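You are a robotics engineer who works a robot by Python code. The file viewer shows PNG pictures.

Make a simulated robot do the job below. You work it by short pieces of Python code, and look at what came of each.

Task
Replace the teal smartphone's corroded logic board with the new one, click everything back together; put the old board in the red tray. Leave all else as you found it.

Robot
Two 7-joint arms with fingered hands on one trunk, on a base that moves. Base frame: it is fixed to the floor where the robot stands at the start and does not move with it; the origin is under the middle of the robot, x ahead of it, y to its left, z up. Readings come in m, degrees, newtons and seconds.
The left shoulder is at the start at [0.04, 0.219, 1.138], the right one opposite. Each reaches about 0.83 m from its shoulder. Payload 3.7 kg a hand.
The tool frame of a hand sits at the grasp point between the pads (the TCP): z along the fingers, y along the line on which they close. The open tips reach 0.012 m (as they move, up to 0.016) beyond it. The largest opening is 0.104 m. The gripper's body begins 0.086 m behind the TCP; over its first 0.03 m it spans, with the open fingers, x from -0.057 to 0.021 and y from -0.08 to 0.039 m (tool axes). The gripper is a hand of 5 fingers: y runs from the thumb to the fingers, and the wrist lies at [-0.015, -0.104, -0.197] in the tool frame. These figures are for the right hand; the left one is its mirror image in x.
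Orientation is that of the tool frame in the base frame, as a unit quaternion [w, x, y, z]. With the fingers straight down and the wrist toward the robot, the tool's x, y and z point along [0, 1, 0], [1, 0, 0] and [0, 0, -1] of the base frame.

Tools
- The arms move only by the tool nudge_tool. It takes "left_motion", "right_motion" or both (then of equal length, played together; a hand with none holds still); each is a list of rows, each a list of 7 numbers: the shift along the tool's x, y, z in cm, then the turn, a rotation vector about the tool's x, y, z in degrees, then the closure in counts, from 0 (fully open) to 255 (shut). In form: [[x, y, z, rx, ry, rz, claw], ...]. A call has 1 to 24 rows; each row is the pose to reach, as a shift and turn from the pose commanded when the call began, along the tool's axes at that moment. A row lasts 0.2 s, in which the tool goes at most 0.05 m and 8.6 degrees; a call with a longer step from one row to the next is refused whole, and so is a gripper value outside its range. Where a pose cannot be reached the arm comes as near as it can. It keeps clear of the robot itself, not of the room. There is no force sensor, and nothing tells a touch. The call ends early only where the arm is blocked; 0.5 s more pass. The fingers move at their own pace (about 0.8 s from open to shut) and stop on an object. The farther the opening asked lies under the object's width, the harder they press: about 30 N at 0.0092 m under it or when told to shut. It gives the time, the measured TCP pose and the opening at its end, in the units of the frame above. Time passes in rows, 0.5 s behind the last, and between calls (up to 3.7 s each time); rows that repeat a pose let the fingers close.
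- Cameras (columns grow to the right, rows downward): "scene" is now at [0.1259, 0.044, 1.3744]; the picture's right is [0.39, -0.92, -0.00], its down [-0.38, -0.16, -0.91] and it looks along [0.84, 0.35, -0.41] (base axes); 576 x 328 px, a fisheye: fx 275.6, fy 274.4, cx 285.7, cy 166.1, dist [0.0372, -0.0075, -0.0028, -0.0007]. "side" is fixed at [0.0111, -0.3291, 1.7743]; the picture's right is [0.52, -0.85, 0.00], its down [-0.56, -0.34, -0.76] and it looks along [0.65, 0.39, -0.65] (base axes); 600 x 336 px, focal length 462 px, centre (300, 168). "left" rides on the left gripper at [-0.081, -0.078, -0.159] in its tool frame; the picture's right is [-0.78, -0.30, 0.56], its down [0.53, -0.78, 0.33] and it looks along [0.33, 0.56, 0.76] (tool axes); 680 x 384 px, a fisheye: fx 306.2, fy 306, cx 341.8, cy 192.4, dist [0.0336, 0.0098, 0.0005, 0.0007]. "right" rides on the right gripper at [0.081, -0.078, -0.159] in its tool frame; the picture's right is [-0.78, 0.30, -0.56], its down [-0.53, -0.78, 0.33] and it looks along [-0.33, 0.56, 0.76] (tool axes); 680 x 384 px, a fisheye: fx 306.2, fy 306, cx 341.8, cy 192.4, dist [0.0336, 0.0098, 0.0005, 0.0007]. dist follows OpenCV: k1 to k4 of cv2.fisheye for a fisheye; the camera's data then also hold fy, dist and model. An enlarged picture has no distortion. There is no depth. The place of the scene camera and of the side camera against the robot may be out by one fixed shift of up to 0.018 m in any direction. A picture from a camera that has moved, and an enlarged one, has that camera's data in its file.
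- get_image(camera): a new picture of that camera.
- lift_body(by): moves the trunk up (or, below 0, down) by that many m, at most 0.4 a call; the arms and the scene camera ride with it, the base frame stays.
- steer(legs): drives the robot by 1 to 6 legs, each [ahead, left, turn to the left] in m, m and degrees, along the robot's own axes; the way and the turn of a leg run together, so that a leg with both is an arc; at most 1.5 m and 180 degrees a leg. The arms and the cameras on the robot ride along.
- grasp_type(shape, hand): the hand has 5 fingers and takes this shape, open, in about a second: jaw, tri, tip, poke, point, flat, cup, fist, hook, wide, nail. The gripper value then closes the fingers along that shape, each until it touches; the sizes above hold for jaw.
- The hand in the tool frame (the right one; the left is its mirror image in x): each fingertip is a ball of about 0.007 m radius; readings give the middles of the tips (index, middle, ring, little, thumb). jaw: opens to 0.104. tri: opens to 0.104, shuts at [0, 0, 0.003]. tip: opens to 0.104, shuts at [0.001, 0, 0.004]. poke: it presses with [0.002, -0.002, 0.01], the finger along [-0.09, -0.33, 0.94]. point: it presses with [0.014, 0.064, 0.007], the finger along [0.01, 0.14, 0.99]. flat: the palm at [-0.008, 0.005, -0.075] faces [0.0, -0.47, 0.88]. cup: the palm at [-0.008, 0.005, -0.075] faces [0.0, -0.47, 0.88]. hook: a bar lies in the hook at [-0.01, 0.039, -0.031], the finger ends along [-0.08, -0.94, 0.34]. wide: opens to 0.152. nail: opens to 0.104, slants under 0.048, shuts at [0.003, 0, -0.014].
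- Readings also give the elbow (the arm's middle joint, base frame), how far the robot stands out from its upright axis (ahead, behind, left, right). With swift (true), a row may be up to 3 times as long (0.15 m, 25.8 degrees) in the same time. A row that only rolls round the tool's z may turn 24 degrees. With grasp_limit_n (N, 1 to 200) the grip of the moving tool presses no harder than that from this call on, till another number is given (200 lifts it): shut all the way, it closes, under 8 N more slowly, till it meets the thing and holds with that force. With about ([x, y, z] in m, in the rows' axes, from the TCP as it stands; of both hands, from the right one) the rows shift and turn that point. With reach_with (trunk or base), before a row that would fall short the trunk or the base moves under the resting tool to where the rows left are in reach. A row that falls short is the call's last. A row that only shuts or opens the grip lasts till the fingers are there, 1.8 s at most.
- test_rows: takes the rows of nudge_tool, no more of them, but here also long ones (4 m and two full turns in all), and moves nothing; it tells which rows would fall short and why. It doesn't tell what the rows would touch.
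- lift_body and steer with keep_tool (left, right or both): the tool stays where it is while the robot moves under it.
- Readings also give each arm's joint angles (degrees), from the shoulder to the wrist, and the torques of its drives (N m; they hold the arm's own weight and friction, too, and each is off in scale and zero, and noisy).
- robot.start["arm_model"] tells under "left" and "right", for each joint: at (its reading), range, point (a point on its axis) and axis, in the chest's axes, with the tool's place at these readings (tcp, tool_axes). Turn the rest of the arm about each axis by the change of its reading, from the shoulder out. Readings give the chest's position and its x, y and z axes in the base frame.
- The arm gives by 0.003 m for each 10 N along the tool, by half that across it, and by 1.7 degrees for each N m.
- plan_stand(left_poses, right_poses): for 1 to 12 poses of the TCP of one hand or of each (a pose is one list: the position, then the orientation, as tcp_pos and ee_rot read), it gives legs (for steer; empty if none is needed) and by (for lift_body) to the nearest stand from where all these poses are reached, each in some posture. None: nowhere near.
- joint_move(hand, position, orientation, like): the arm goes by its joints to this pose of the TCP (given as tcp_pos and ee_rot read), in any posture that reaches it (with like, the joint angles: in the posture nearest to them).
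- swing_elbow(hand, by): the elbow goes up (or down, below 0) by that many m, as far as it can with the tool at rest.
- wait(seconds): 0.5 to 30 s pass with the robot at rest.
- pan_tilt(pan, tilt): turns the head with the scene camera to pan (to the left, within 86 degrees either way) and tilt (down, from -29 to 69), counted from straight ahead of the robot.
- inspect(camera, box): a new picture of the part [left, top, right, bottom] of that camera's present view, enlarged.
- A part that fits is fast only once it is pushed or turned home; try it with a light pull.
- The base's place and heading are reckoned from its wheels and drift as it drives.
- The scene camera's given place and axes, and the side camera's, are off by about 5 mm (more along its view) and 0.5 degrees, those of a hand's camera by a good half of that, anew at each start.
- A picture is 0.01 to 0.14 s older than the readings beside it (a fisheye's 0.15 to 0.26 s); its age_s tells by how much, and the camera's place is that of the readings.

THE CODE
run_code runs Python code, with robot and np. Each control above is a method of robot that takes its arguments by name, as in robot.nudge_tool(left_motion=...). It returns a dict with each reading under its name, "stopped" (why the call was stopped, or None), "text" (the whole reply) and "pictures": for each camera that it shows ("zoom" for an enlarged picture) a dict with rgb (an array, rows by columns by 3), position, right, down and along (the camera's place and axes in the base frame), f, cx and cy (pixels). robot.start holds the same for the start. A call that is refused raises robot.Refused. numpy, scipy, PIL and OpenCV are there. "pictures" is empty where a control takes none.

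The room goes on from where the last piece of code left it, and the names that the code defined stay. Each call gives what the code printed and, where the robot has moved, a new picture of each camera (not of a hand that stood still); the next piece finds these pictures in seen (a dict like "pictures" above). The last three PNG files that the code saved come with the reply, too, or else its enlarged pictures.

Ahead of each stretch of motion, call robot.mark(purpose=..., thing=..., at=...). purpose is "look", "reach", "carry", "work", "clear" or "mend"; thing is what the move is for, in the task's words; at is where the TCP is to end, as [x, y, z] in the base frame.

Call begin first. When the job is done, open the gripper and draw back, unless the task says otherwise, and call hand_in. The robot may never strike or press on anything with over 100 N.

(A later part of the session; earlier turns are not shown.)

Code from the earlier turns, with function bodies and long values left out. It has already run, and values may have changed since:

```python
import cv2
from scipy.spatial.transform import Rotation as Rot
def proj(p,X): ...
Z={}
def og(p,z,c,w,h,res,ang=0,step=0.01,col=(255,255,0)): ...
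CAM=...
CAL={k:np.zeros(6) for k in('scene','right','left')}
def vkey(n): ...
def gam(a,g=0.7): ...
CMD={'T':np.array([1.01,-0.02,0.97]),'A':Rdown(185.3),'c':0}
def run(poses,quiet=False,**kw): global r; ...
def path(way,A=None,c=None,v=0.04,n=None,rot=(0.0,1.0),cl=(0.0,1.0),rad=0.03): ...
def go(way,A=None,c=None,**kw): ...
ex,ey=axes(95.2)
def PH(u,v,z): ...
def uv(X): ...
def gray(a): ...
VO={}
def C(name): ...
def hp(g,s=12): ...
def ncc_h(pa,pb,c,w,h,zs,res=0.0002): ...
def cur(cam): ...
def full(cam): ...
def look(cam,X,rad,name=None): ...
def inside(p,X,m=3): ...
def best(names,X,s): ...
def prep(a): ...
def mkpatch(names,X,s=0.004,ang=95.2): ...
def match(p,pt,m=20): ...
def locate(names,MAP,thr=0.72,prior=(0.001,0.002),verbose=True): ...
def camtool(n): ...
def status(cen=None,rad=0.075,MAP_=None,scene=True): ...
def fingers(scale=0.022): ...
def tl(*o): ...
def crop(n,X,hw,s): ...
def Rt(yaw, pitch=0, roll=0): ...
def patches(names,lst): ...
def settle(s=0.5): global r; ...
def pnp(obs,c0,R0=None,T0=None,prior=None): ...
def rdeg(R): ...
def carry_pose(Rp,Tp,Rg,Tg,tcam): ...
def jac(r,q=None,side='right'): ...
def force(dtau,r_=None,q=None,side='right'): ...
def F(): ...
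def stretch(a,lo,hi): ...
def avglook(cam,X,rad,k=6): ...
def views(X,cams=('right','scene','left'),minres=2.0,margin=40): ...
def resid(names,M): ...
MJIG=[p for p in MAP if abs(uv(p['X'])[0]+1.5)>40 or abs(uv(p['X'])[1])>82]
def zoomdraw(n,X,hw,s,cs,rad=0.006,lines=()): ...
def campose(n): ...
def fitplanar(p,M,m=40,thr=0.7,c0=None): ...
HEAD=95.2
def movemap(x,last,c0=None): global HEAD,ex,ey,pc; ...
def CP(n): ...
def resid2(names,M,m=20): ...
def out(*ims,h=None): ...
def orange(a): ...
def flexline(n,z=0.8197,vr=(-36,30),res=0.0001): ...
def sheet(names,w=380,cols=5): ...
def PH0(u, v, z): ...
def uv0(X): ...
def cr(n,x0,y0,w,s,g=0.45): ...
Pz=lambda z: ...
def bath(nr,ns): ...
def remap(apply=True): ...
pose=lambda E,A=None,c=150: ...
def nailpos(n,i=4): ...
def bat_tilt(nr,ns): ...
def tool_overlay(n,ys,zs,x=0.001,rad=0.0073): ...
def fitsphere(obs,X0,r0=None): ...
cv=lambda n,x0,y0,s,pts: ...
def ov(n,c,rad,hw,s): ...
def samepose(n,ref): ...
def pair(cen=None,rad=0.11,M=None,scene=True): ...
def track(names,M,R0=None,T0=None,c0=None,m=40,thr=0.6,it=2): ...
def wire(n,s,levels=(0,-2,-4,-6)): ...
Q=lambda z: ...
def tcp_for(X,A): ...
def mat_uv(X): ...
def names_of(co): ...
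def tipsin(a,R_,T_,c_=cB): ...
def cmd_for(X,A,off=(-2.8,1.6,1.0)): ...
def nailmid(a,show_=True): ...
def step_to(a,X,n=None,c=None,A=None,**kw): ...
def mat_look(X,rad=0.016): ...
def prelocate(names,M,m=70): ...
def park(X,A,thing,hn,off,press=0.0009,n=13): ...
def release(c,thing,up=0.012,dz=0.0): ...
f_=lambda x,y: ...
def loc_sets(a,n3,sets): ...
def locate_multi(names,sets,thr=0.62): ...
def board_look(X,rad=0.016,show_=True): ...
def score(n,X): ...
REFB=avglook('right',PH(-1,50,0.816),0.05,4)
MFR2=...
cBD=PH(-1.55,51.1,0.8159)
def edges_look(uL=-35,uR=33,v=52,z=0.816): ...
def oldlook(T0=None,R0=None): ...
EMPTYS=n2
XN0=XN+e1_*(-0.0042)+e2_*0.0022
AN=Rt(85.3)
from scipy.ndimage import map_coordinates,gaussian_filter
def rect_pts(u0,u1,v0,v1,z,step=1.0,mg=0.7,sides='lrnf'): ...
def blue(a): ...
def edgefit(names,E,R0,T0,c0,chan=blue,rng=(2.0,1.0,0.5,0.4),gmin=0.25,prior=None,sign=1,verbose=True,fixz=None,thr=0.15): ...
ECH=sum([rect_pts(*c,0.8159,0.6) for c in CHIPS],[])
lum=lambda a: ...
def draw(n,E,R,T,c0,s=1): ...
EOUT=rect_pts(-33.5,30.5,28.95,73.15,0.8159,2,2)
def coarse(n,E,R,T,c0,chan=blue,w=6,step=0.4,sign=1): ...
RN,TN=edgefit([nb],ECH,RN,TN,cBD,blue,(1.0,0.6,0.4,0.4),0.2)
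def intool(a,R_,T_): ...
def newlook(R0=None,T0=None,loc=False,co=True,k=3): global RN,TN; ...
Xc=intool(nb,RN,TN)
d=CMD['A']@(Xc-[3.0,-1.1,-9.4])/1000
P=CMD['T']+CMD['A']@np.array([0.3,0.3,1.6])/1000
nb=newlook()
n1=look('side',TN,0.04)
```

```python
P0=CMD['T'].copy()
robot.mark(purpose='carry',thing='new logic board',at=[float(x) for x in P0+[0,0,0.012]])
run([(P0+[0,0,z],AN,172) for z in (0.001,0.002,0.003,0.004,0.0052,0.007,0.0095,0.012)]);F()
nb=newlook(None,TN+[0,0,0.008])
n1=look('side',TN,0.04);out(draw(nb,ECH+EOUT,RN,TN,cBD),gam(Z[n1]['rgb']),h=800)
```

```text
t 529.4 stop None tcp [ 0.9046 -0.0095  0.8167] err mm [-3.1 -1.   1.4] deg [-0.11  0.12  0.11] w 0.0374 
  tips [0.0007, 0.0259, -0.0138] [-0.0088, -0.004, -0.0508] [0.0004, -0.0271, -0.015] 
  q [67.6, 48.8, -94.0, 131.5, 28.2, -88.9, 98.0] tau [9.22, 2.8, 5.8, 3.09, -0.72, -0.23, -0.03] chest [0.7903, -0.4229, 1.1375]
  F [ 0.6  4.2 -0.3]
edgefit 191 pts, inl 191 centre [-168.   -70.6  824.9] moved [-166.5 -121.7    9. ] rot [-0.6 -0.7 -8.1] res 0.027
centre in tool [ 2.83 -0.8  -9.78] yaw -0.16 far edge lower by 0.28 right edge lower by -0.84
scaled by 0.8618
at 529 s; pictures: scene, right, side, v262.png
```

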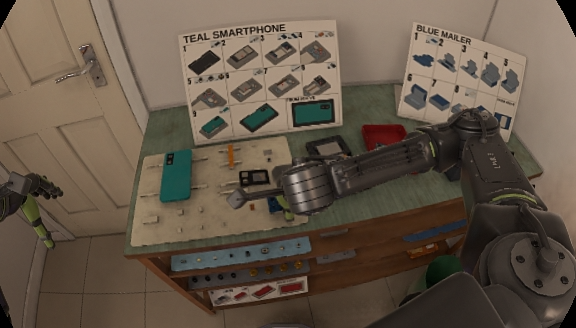

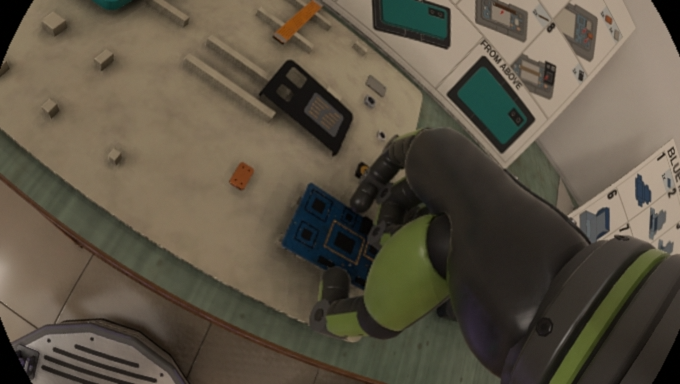

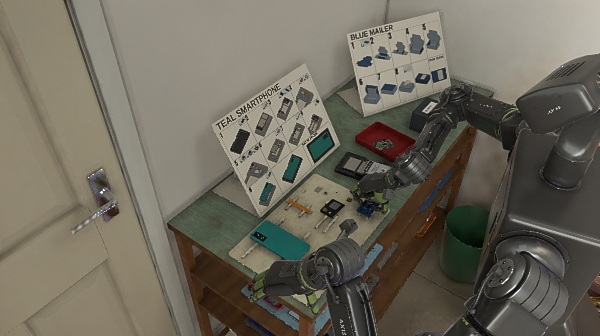

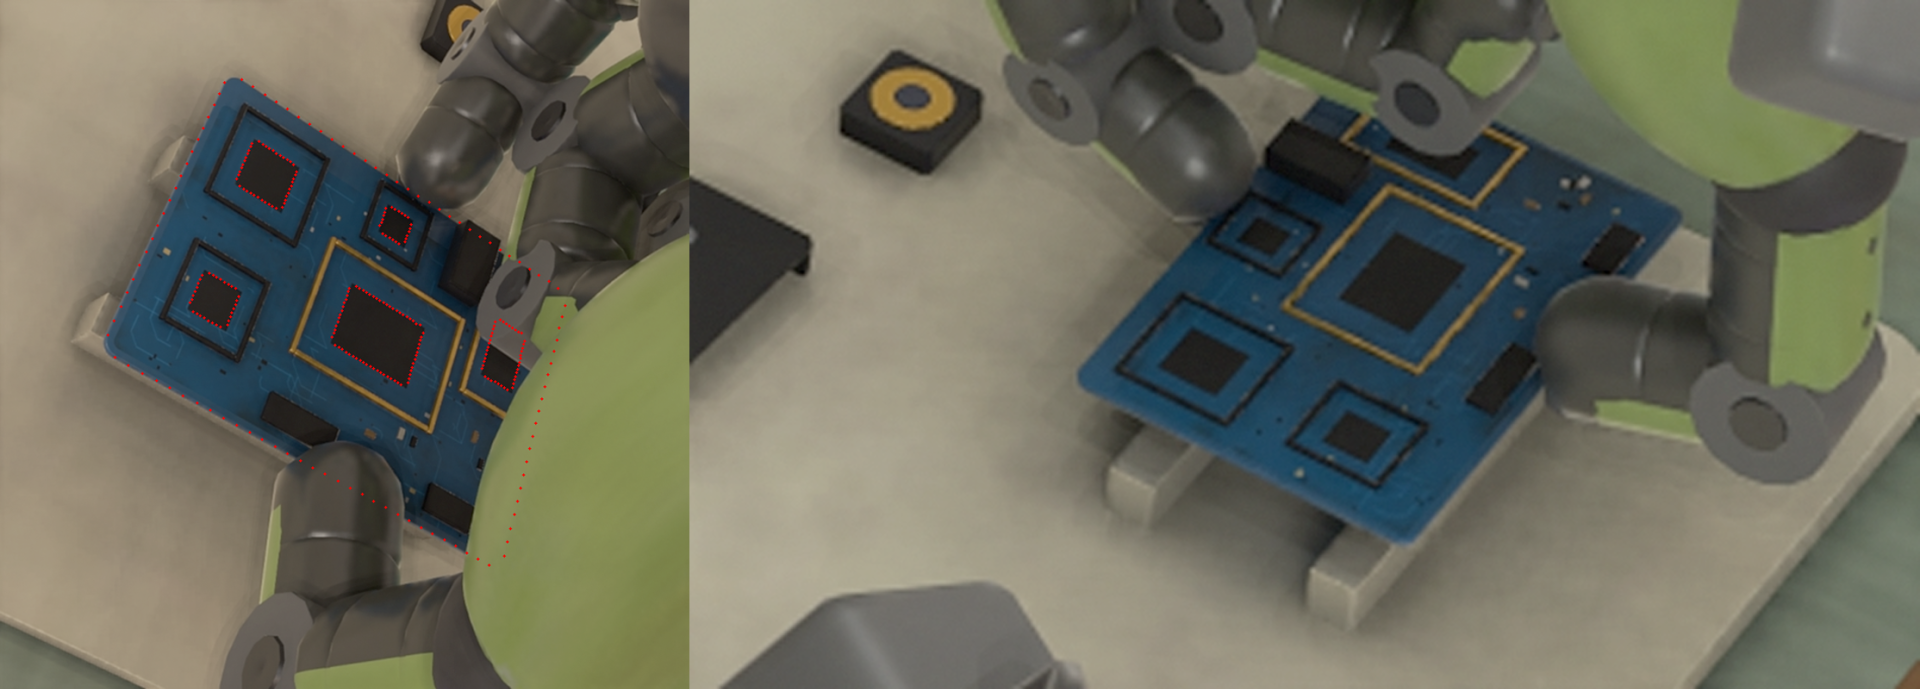

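```python
t,A=camtool(nb)
P,A2=carry_pose(RN,TN,np.eye(3),cBD+[0,0,0.008],t)
robot.mark(purpose='carry',thing='new logic board',at=[float(x) for x in P])
go([CMD['T']+[0.004,0.004,0.024],P+[0,0,0.022],P],A2,n=18,rad=0.02,rot=(0.1,0.8));F()
nb=newlook(np.eye(3),cBD+[0,0,0.008],True)
n1=look('side',TN,0.05);n2=look('scene',TN,0.05);out(draw(nb,ECH+EOUT,RN,TN,cBD),gam(Z[n1]['rgb']),gam(Z[n2]['rgb']),h=700)
```

```text
t 533.2 stop None tcp [1.0653 0.1218 0.8134] err mm [-1.4 -1.2 -0.8] deg [-0.21  0.05 -0.19] w 0.0374 
  tips [0.0007, 0.0259, -0.0138] [-0.0088, -0.004, -0.0508] [0.0004, -0.0271, -0.015] 
  q [71.4, 68.1, -90.7, 104.5, 47.1, -48.8, 57.2] tau [8.87, 3.56, 7.19, 1.79, -0.61, 0.44, 0.03] chest [0.7902, -0.4226, 1.1374]
  F [ 0.2  9.4 -5.7]
edgefit 190 pts, inl 190 centre [ -0.   53.1 825.3] moved [1.5 2.  9.4] rot [-0.3 -0.8 -0.2] res 0.024
centre in tool [ 2.89 -0.77 -9.69] yaw -0.2 far edge lower by 0.4 right edge lower by -1.57
scaled by 0.7245
at 533 s; pictures: scene, right, side, v263.png
```

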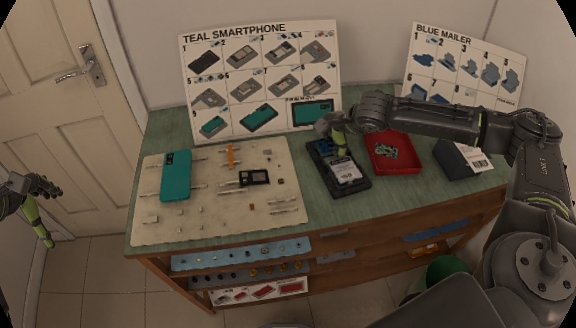

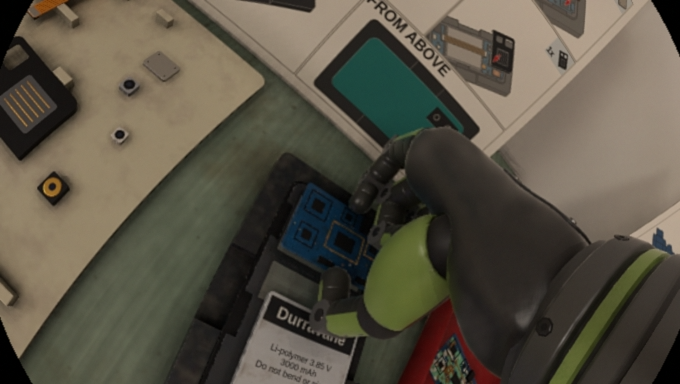

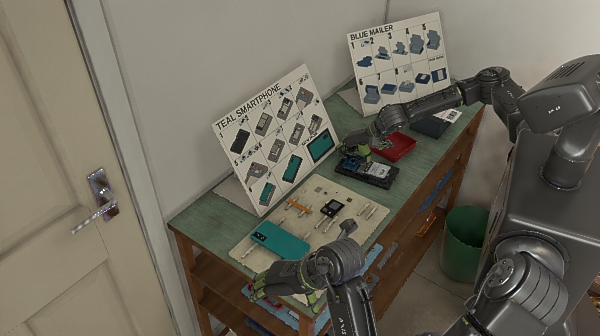

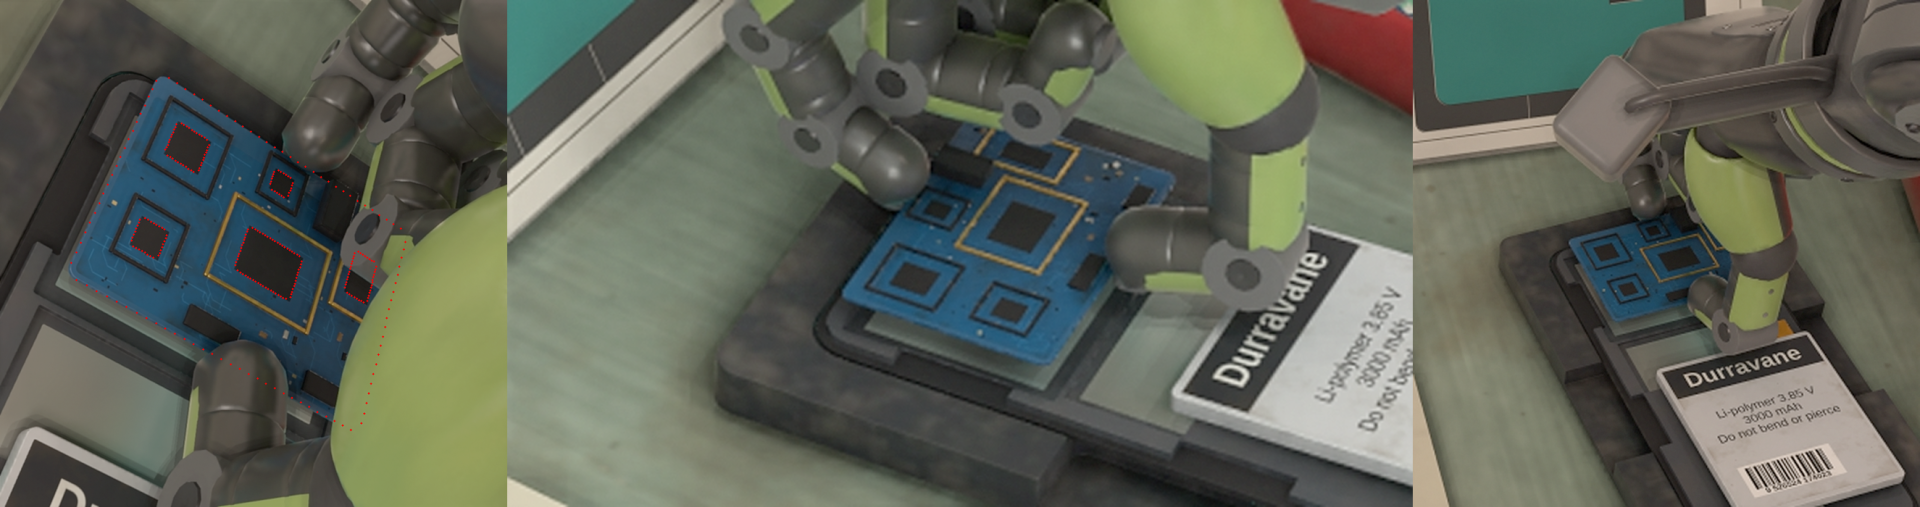

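```python
na=avglook('right',PH(-25,40,0.816),0.05,6)
cen=PH(-25,45,0.8159)
g2=lambda a:np.clip((a/255.)**0.6*330-20,0,255).astype(np.uint8)
out(g2(og(C(REFB),0.8159,cen,0.04,0.076,0.00008,HEAD,0.005)),g2(og(C(na),0.8159,cen,0.04,0.076,0.00008,HEAD,0.005)),g2(og(C(EMPTYS),0.8159,cen,0.04,0.076,0.00008,HEAD,0.005)))
print(VO[vkey(na)]*1000)
```

```text
[ 1.7326 -3.0506 -0.8701 -0.1235  0.1028 -0.4907]
at 533 s; pictures: v264.png
```

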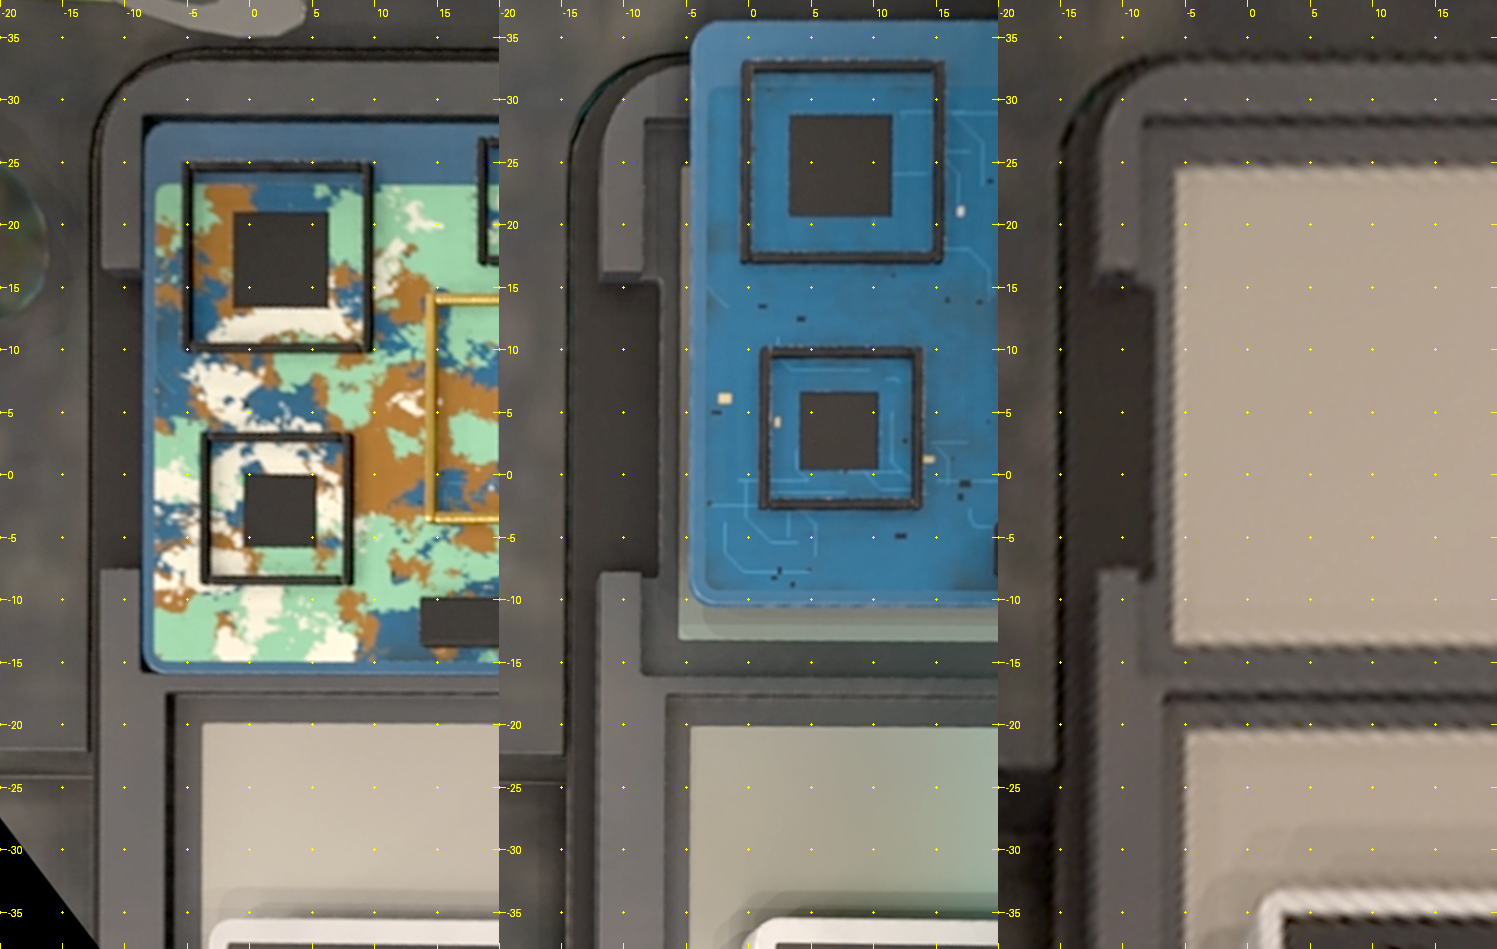

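```python
t,A=camtool(nb)
TG=cBD+(np.r_[ex[:2],0]*0.1-np.r_[ey[:2],0]*0.25)/1000
P,A2=carry_pose(RN,TN,np.eye(3),TG+[0,0,0.004],t)
robot.mark(purpose='carry',thing='new logic board',at=[float(x) for x in P])
run(path([P],A2,n=4)+[(P,A2,172)]);F()
nb=newlook(np.eye(3),cBD+[0,0,0.004],True)
def framecheck(n,cen=PH(-25,45,0.8159)):
    out(g2(og(C(REFB),0.8159,cen,0.04,0.076,0.00008,HEAD,0.005)),g2(og(C(n),0.8159,cen,0.04,0.076,0.00008,HEAD,0.005)),cv2.resize(gam(Z[look('side',cBD,0.05)]['rgb'])[:,300:800],None,fx=1.58,fy=1.58))
framecheck(nb)
```

```text
t 534.3 stop None tcp [1.0637 0.1204 0.808 ] err mm [-1.5 -0.3 -0.8] deg [-0.24  0.3   0.15] w 0.0374 
  tips [0.0007, 0.0259, -0.0138] [-0.0088, -0.004, -0.0508] [0.0004, -0.0271, -0.015] 
  q [70.5, 68.3, -90.7, 104.5, 46.8, -47.1, 57.5] tau [9.18, 3.65, 7.37, 1.58, -0.49, 0.32, 0.01] chest [0.7902, -0.4227, 1.1374]
  F [ 0.4  8.2 -4.6]
edgefit 190 pts, inl 190 centre [ -2.3  51.4 818.8] moved [-0.8  0.3  2.9] rot [0.1 0.2 0.1] res 0.025
centre in tool [ 2.89 -0.79 -9.75] yaw -0.21 far edge lower by 0.39 right edge lower by -1.63
at 534 s; pictures: scene, right, side, v265.png
```

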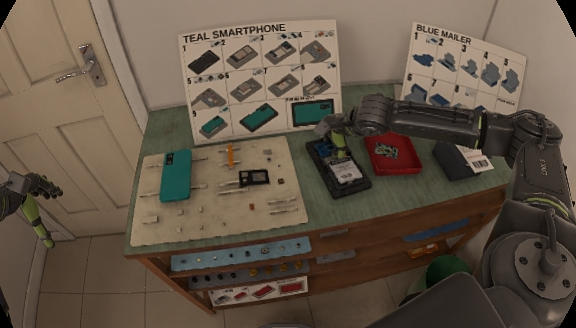

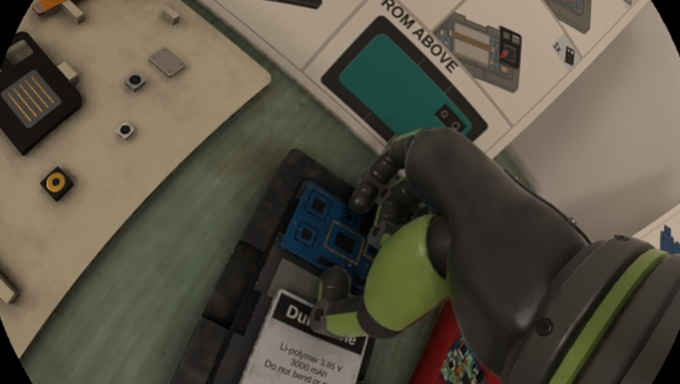

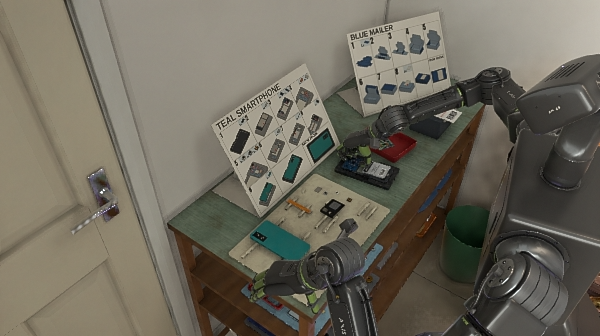

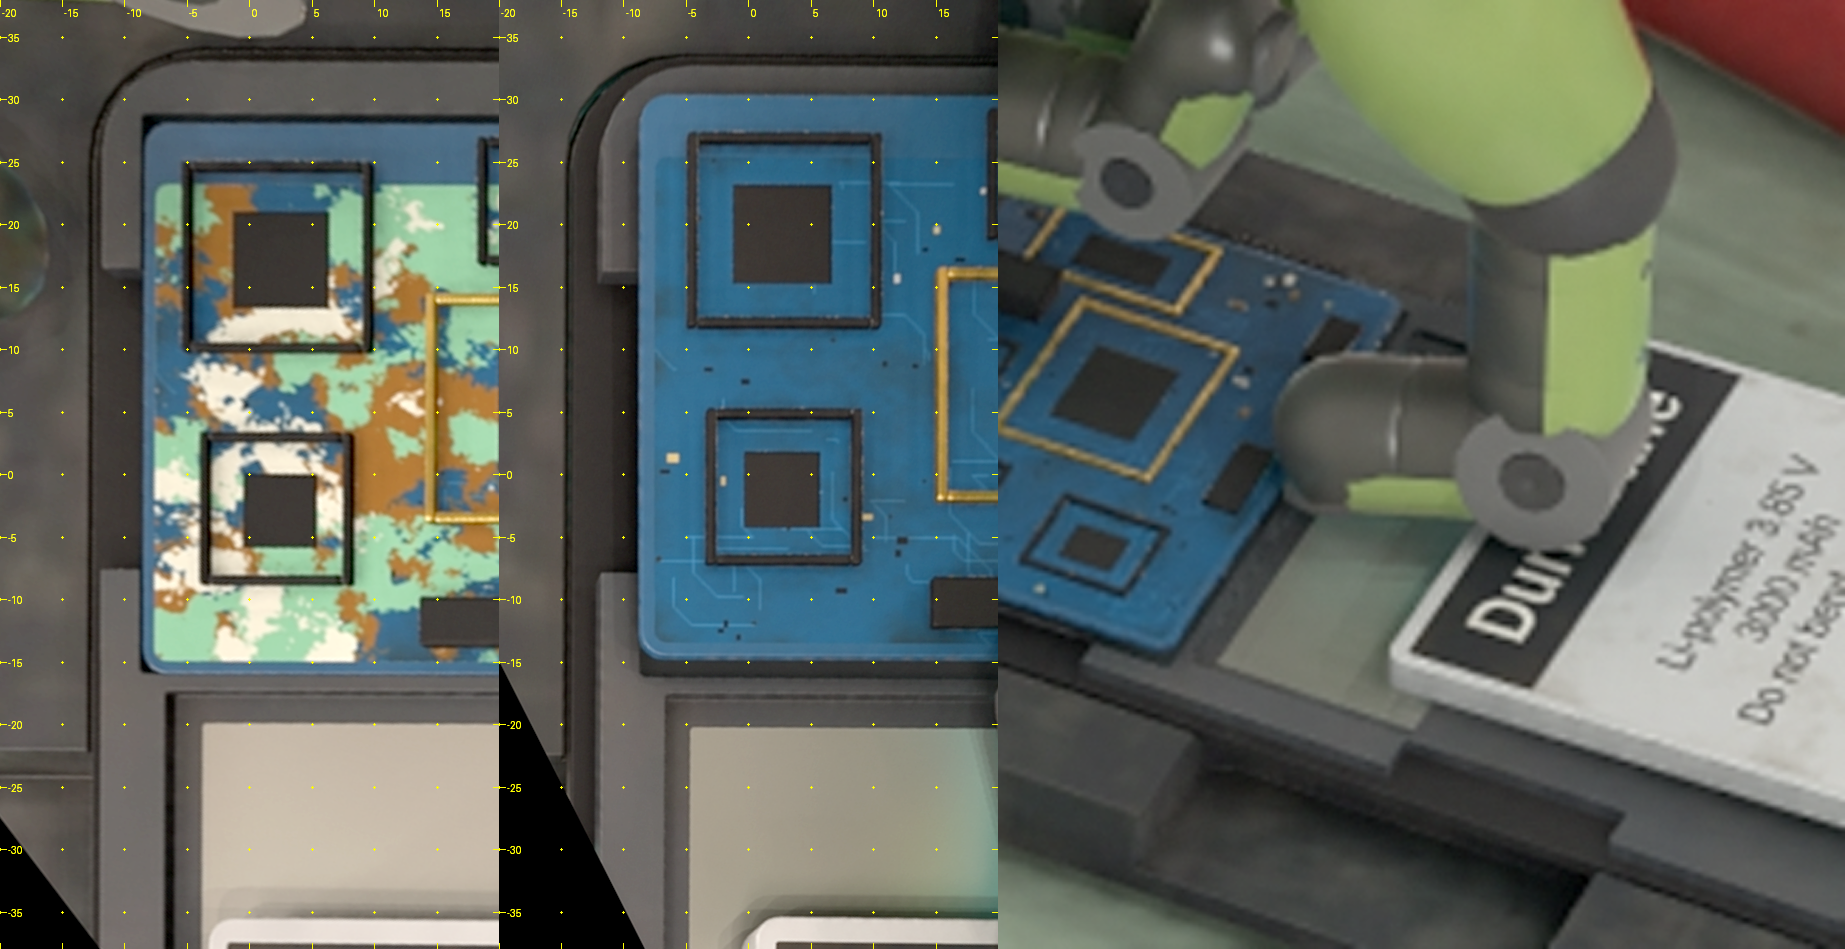

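```python
EX=np.r_[ex[:2],0];EY=np.r_[ey[:2],0];EZ=np.array([0,0,1.])
P=CMD['T']+(EX*1.0-EY*0.55)/1000
robot.mark(purpose='carry',thing='new logic board',at=[float(x) for x in P-EZ*0.0004])
run([(P,CMD['A'],172),(P-EZ*0.0004,CMD['A'],172)]);F()
nb=newlook(np.eye(3),cBD+[0,0,0.003],True)
framecheck(nb)
```

```text
t 534.8 stop None tcp [1.0647 0.1201 0.8093] err mm [-1.6 -0.1  0.9] deg [-0.13  0.3   0.15] w 0.0374 
  tips [0.0007, 0.0259, -0.0138] [-0.0088, -0.004, -0.0508] [0.0004, -0.0271, -0.015] 
  q [70.5, 68.4, -90.7, 104.5, 46.8, -46.9, 57.4] tau [8.6, 4.66, 7.08, 1.36, -0.45, 0.47, -0.09] chest [0.7902, -0.4227, 1.1374]
  F [ 0.1  9.  -5.9]
edgefit 190 pts, inl 190 centre [ -2.2  51.4 818.4] moved [-0.7  0.3  2.5] rot [0.1 0.2 0.3] res 0.022
centre in tool [ 2.88 -0.76 -9.7 ] yaw -0.19 far edge lower by 0.38 right edge lower by -1.61
at 535 s; pictures: scene, side, v266.png
```

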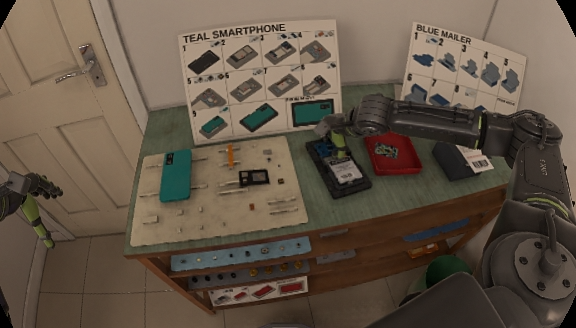

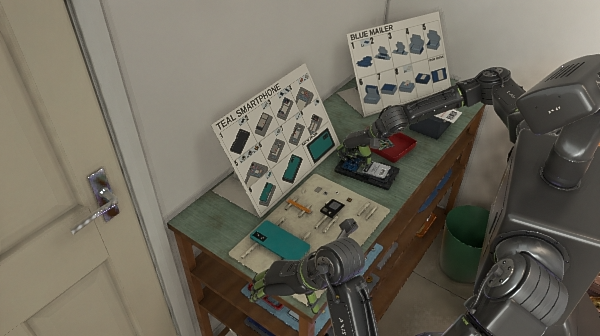

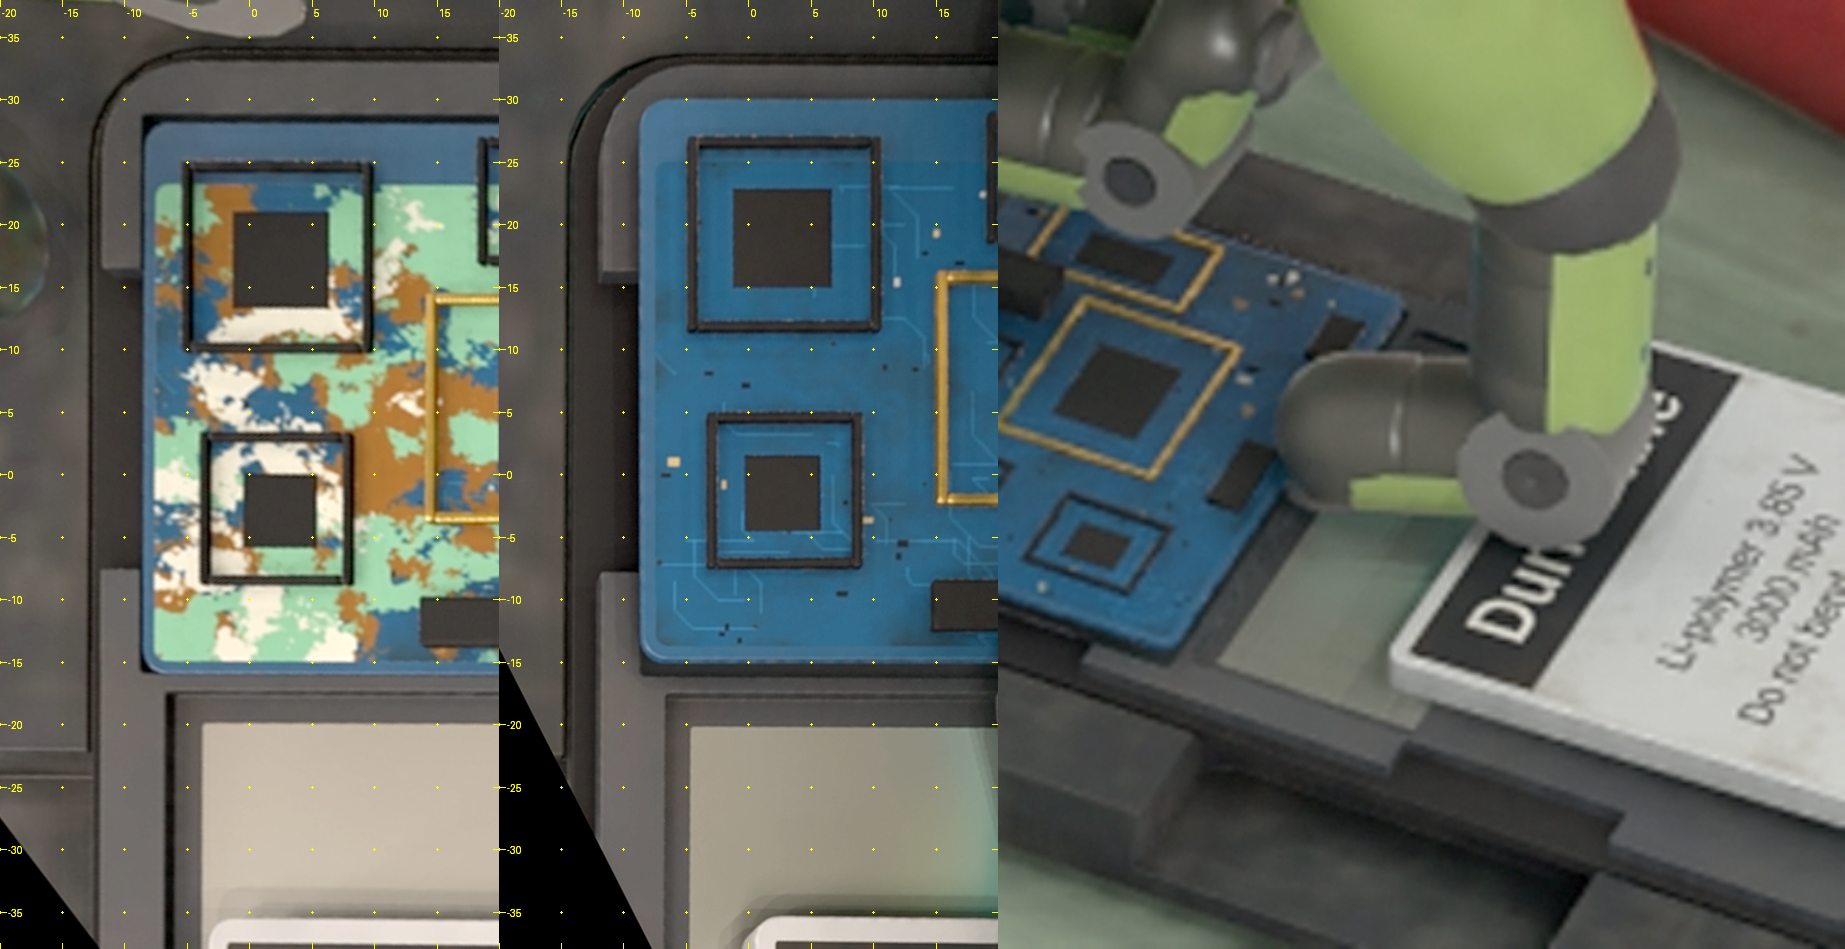

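```python
P=CMD['T']+(EX*0.8-EY*0.6)/1000;A2=Rot.from_euler('z',-0.3,degrees=True).as_matrix()@CMD['A']
robot.mark(purpose='carry',thing='new logic board',at=[float(x) for x in P])
run([(P,A2,172),(P,A2,172)]);F()
nb=newlook(np.eye(3),cBD+[0,0,0.003],True)
framecheck(nb)
```

```text
t 535.4 stop None tcp [1.0655 0.119  0.8078] err mm [-1.6 -0.7 -0.6] deg [ 0.1   0.2  -0.01] w 0.0374 
  tips [0.0005, 0.0256, -0.0124] [-0.0088, -0.004, -0.0508] [0.0004, -0.0271, -0.015] 
  q [70.2, 68.7, -90.5, 104.8, 45.7, -47.1, 58.5] tau [8.33, 4.73, 7.05, 1.43, -0.57, 0.44, -0.04] chest [0.7902, -0.4227, 1.1374]
  F [ 0.3  9.8 -6.5]
edgefit 190 pts, inl 190 centre [ -0.6  50.8 818.4] moved [ 0.9 -0.3  2.5] rot [ 0.3 -0.2  0.3] res 0.025
centre in tool [ 2.9  -0.75 -9.62] yaw -0.22 far edge lower by 0.38 right edge lower by -1.63
at 535 s; pictures: scene, side, v267.png
```

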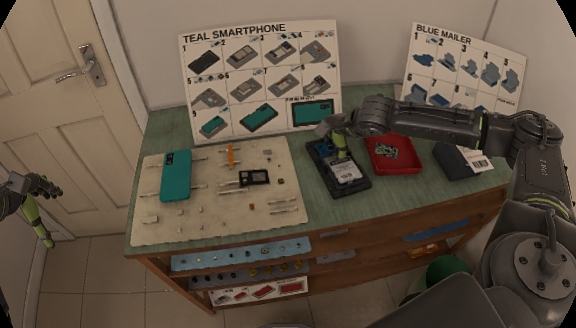

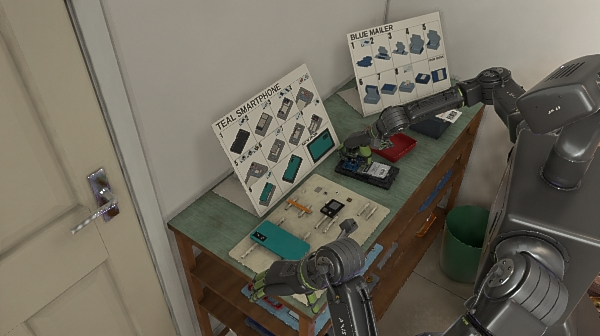

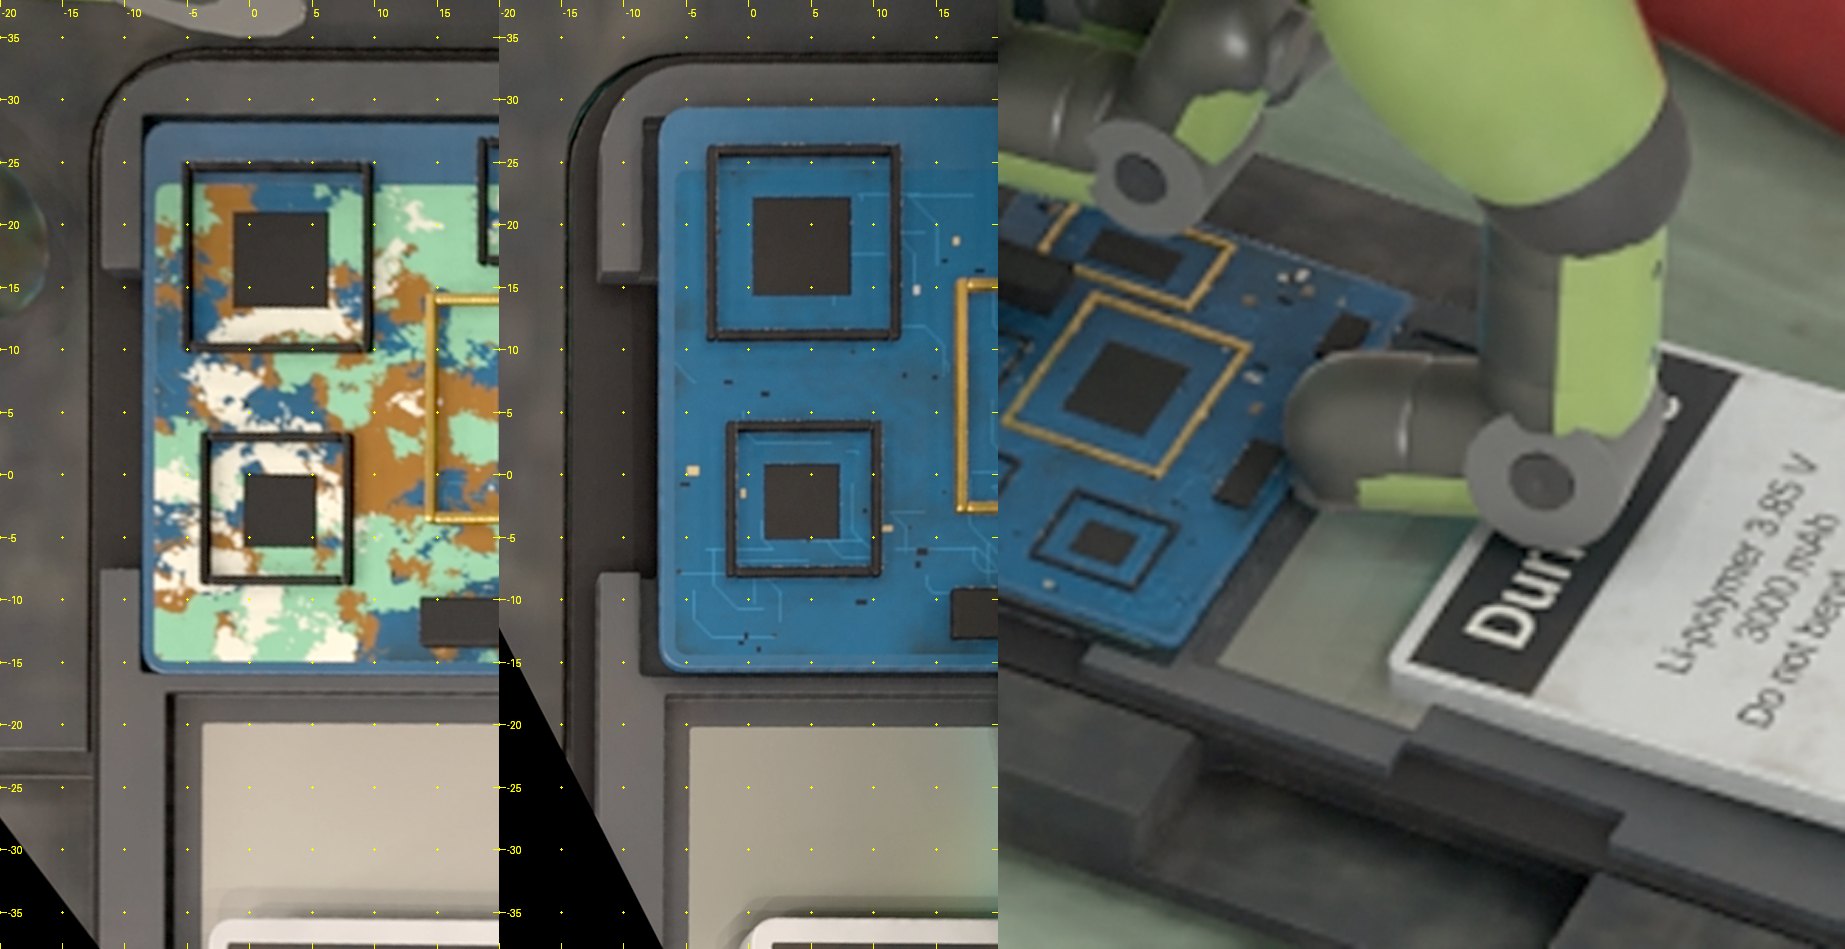

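```python
t,A=camtool(nb)
Rg=Rot.from_rotvec(EY*np.radians(-3.4)).as_matrix()
P,A2=carry_pose(RN,TN,Rg,TN+EX*0.0004,t)
robot.mark(purpose='carry',thing='new logic board',at=[float(x) for x in P])
run(path([P],A2,n=3)+[(P,A2,172)]);F()
nb=newlook(Rg,TN,True)
framecheck(nb)
```

```text
t 536.2 stop None tcp [1.0667 0.1189 0.8084] err mm [-1.3 -0.8 -0.2] deg [-0.26  0.32  0.25] w 0.0374 
  tips [0.0015, 0.0263, -0.0131] [-0.0088, -0.004, -0.0508] [0.0004, -0.0271, -0.015] 
  q [70.7, 67.5, -90.7, 105.2, 44.3, -50.8, 58.5] tau [8.87, 3.97, 6.46, 1.78, -0.53, 0.2, 0.0] chest [0.79, -0.4227, 1.1374]
  F [ 0.9  8.2 -5.9]
locate: too few 2
edgefit 190 pts, inl 190 centre [  0.9  45.9 819.7] moved [ 2.4 -5.2  3.8] rot [-0.2 -3.1 -0.3] res 0.024
centre in tool [ 2.87 -0.78 -9.75] yaw -0.21 far edge lower by 0.38 right edge lower by -1.69
at 536 s; pictures: scene, right, side, v268.png
```

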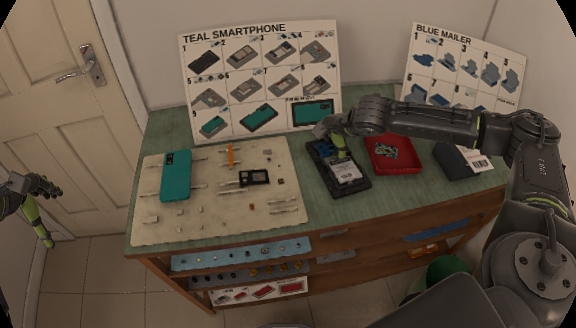

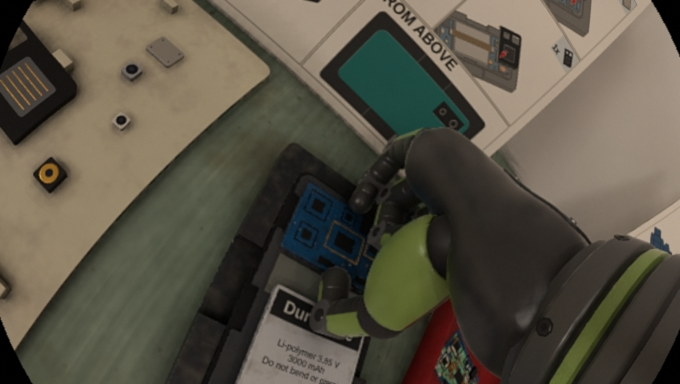

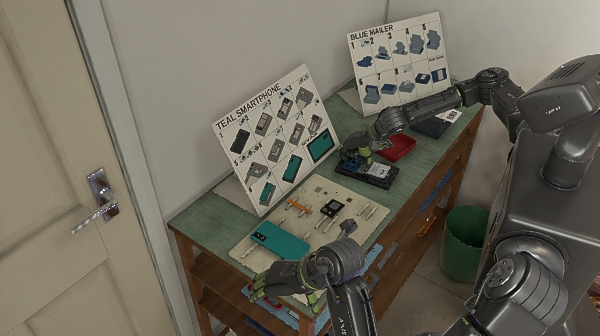

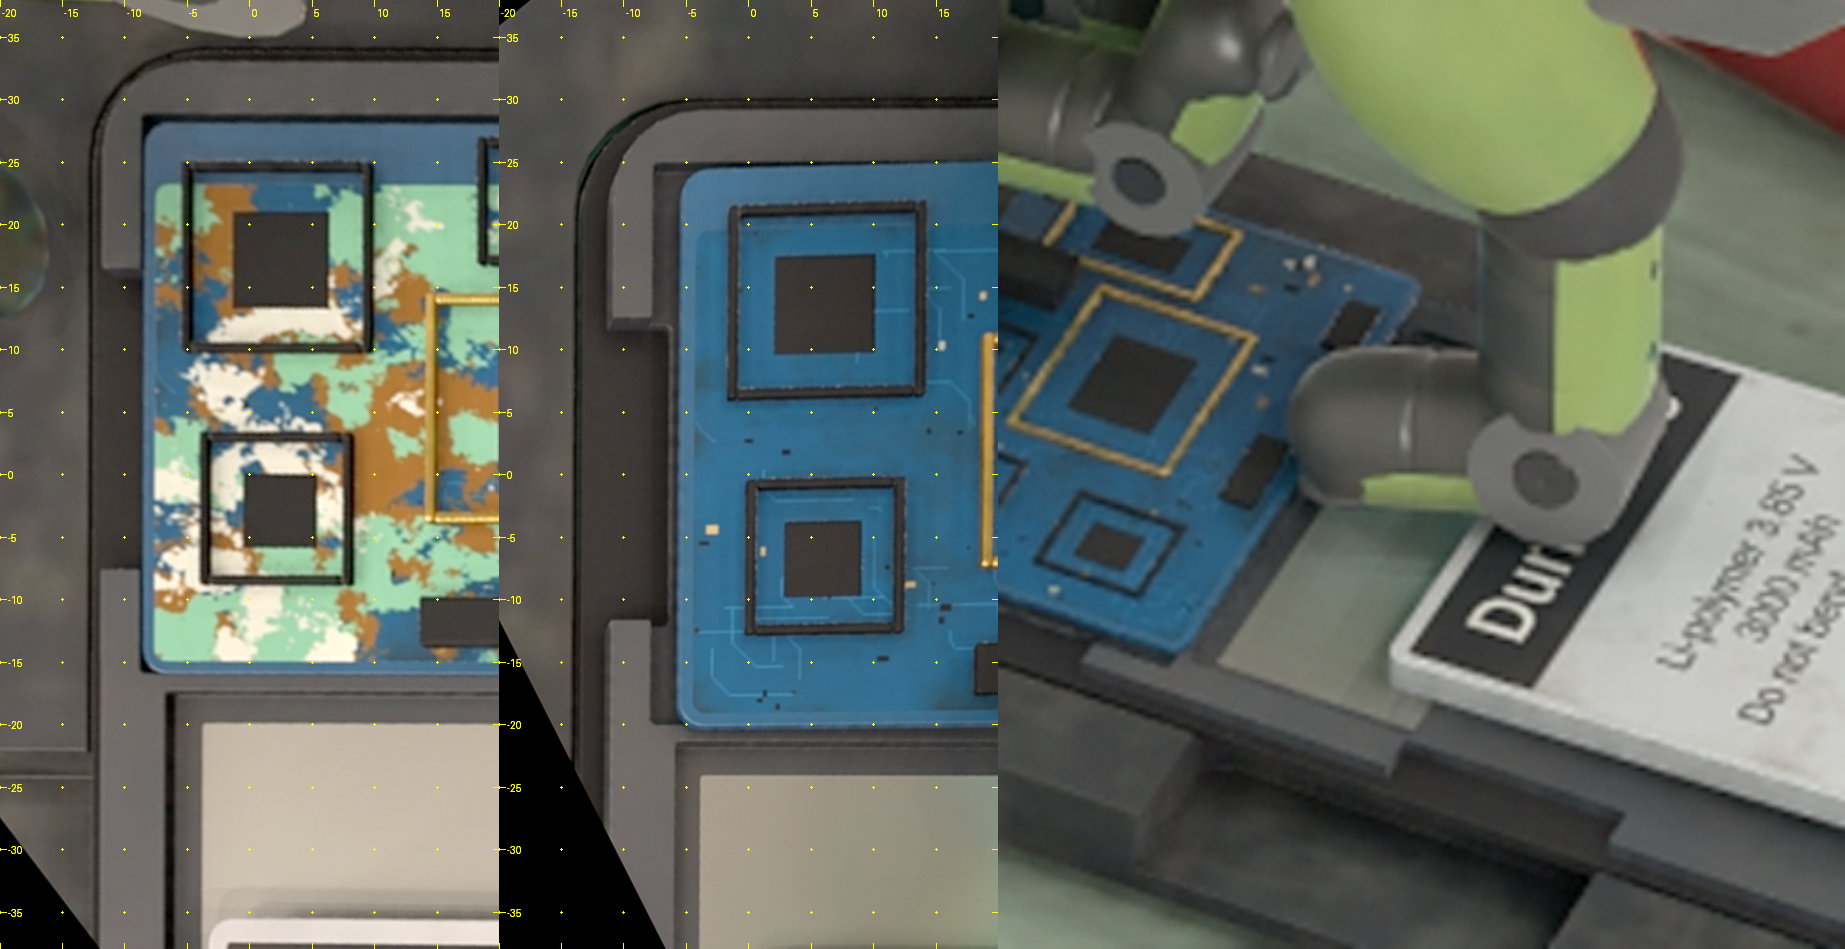

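```python
print([tuple(uv(p['X'])) for p in MFR2])
```

```text
[(np.float64(-35.5), np.float64(37.5), np.float64(815.9)), (np.float64(-35.5), np.float64(61.3), np.float64(815.9)), (np.float64(32.5), np.float64(37.2), np.float64(815.9)), (np.float64(-32.0), np.float64(27.3), np.float64(815.9)), (np.float64(29.0), np.float64(27.3), np.float64(815.9)), (np.float64(-35.0), np.float64(76.0), np.float64(815.9)), (np.float64(-29.0), np.float64(24.8), np.float64(815.9)), (np.float64(27.0), np.float64(24.8), np.float64(815.9))]
at 536 s; pictures: none, as the robot has not moved
```

```python
ZW=0.8161
def seg(kind,c,a,b,sgn,z=ZW,step=0.6):
    # kind 'u': edge at u=c from v=a..b ; normal (dark->light) sgn along that axis
    return [((PH(c,t,z),EX*sgn) if kind=='u' else (PH(t,c,z),EY*sgn)) for t in np.arange(a,b+1e-6,step)]
SEG=[('u',-37.0,62.3,69,1),('u',-37.0,12,36.6,1),('v',37.4,-36.3,-34.3,-1),('u',-33.7,62.5,73,-1),('u',-33.7,29.8,36.6,-1),('v',73.8,-33,4,1),('v',73.8,16,22,1),('v',78.1,-27,22,-1),('v',27.45,-31,28,1),('u',-31.7,12,26.8,-1),('u',31.0,29.8,36.5,1),('u',34.2,12,36.5,-1),('v',37.2,31.6,33.6,-1)]
def segoff(n,sg,rg=0.6):
    E=seg(*sg);X=np.array([e[0] for e in E]);N=E[0][1];p=C(n);s=np.arange(-rg-.2,rg+.201,0.04)
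    q=proj(p,X[:,None]+N*s[None,:,None]/1000);g=gaussian_filter(lum(Z[n]['rgb']),0.7)
    if not inside(p,X): return None
    v=np.median(map_coordinates(g,[q[...,1],q[...,0]],order=1,mode='nearest'),0);d=v[10:]-v[:-10];j=np.argmax(d);w=np.clip(d-0.6*d[j],0,None)*(abs(s[5:-5]-s[5:-5][j])<0.3)
    return round(float(sg[1]+sg[4]*(w*s[5:-5]).sum()/w.sum()),2),round(float(d[j]),2)
for sg in SEG: print(sg,segoff(REFB,sg),segoff(na,sg),segoff(EMPTYS,sg))
```

```text
('u', -37.0, 62.3, 69, 1) (-36.73, 0.47) (-37.01, 0.51) (-37.01, 0.26)
('u', -37.0, 12, 36.6, 1) (-36.85, 0.51) (-37.16, 0.48) (-37.15, 0.29)
('v', 37.4, -36.3, -34.3, -1) (37.41, 0.55) (37.17, 0.73) (37.31, 0.25)
('u', -33.7, 62.5, 73, -1) (-33.79, 0.27) (-33.55, 0.32) (-33.85, 0.07)
('u', -33.7, 29.8, 36.6, -1) (-33.87, 0.31) (-33.74, 0.37) (-33.97, 0.06)
('v', 73.8, -33, 4, 1) (73.71, 0.62) (73.87, 0.23) (73.69, 0.19)
('v', 73.8, 16, 22, 1) (73.6, 0.72) (73.75, 0.03) (73.58, 0.19)
('v', 78.1, -27, 22, -1) (77.9, 0.65) (78.7, 0.0) (77.72, 0.19)
('v', 27.45, -31, 28, 1) (27.61, 0.29) (27.43, 0.17) (27.5, 0.23)
('u', -31.7, 12, 26.8, -1) (-31.66, 0.91) (-31.85, 0.33) (-32.07, 0.06)
('u', 31.0, 29.8, 36.5, 1) (31.1, 0.87) (31.52, 0.18) (30.93, 0.21)
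('u', 34.2, 12, 36.5, -1) (34.28, 0.66) (34.4, 0.01) (33.99, 0.31)
('v', 37.2, 31.6, 33.6, -1) (37.16, 0.96) (37.09, 0.01) (37.06, 0.21)
at 536 s; pictures: none, as the robot has not moved
```

```python
SEG=[('u',-36.85,62.3,69,1),('u',-36.95,12,36.6,1),('v',37.4,-36.3,-34.3,-1),('v',37.4,-36.2,-34.4,-1),('u',-33.7,62.5,73,-1),('u',-33.8,29.8,36.6,-1),('v',73.7,-33,4,1),('v',77.9,-27,22,-1),('v',27.6,-31,28,1),('u',-31.7,12,26.8,-1),('u',31.1,29.8,36.5,1),('u',34.28,12,36.5,-1),('v',37.16,31.6,33.6,-1)]
EFR=sum([seg(*s) for s in SEG],[])
def apply_inv(n,R,T,c0):
    """the fixed model was found at (R,T): move the camera so that it is where it belongs"""
    p=C(n);pos=R.T@(p['position']-T)+c0;Rc=R.T@np.stack([p['right'],p['down'],p['along']],1)
    z=Z[n];R0=np.stack([z['right'],z['down'],z['along']],1);U,_,Vt=np.linalg.svd(R0);R0=U@Vt
    VO[vkey(n)]=np.r_[R0.T@(pos-z['position']),Rot.from_matrix(R0.T@Rc).as_rotvec()]-CAL.get(CAM[n],np.zeros(6))
cF=PH(-15,50,ZW)
def flocate(names,E=None,M=None):
    M=MJIG+MFR2 if M is None else M
    prelocate(names,M);locate(names,M,0.62,prior=(0.003,0.002),verbose=False)
    R,T=edgefit(names[-1:],EFR if E is None else E,np.eye(3),cF,cF,lum,(0.7,0.5,0.4),0.1,prior=0.01,fixz=cF[2],verbose=False)
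    print('frame refine',np.round(uv(T)-uv(cF),2),rdeg(R));apply_inv(names[0],R,T,cF)
def newlook(R0=None,T0=None,loc=False,co=True,k=4):
    global RN,TN
    R0=RN if R0 is None else R0;T0=TN if T0 is None else T0
    n=avglook('right',T0-EX*0.006,0.048,k)
    if loc:
        a=look('right',PH(0,30,0.82),0.10);flocate([a,n])
    T1=coarse(n,ECH,R0,T0,cBD,w=4) if co else T0
    RN,TN=edgefit([n],ECH,R0,T1,cBD,blue,(1.2,0.8,0.5,0.4),0.2);intool(n,RN,TN)
    print('corners',*[uv(RN@(PH(u,v,0.8159)-cBD)+TN) for u,v in((-33.5,28.95),(-33.5,73.15),(30.5,73.15),(30.5,28.95))]);return n
nb=newlook(Rg,cBD+[0,0,0.0025],True)
framecheck(nb)
```

```text
frame refine [-0.1 -0.1  0. ] [ 0.  -0.  -0.2]
edgefit 190 pts, inl 190 centre [  0.4  50.3 818.8] moved [ 1.9 -0.8  2.9] rot [-0.3 -3.1 -0. ] res 0.023
centre in tool [ 2.87 -0.81 -9.78] yaw -0.2 far edge lower by 0.43 right edge lower by -1.71
corners [-31.6  28.2 817.2] [-31.5  72.4 817. ] [ 32.4  72.3 820.5] [ 32.3  28.1 820.7]
at 536 s; pictures: v269.png
```

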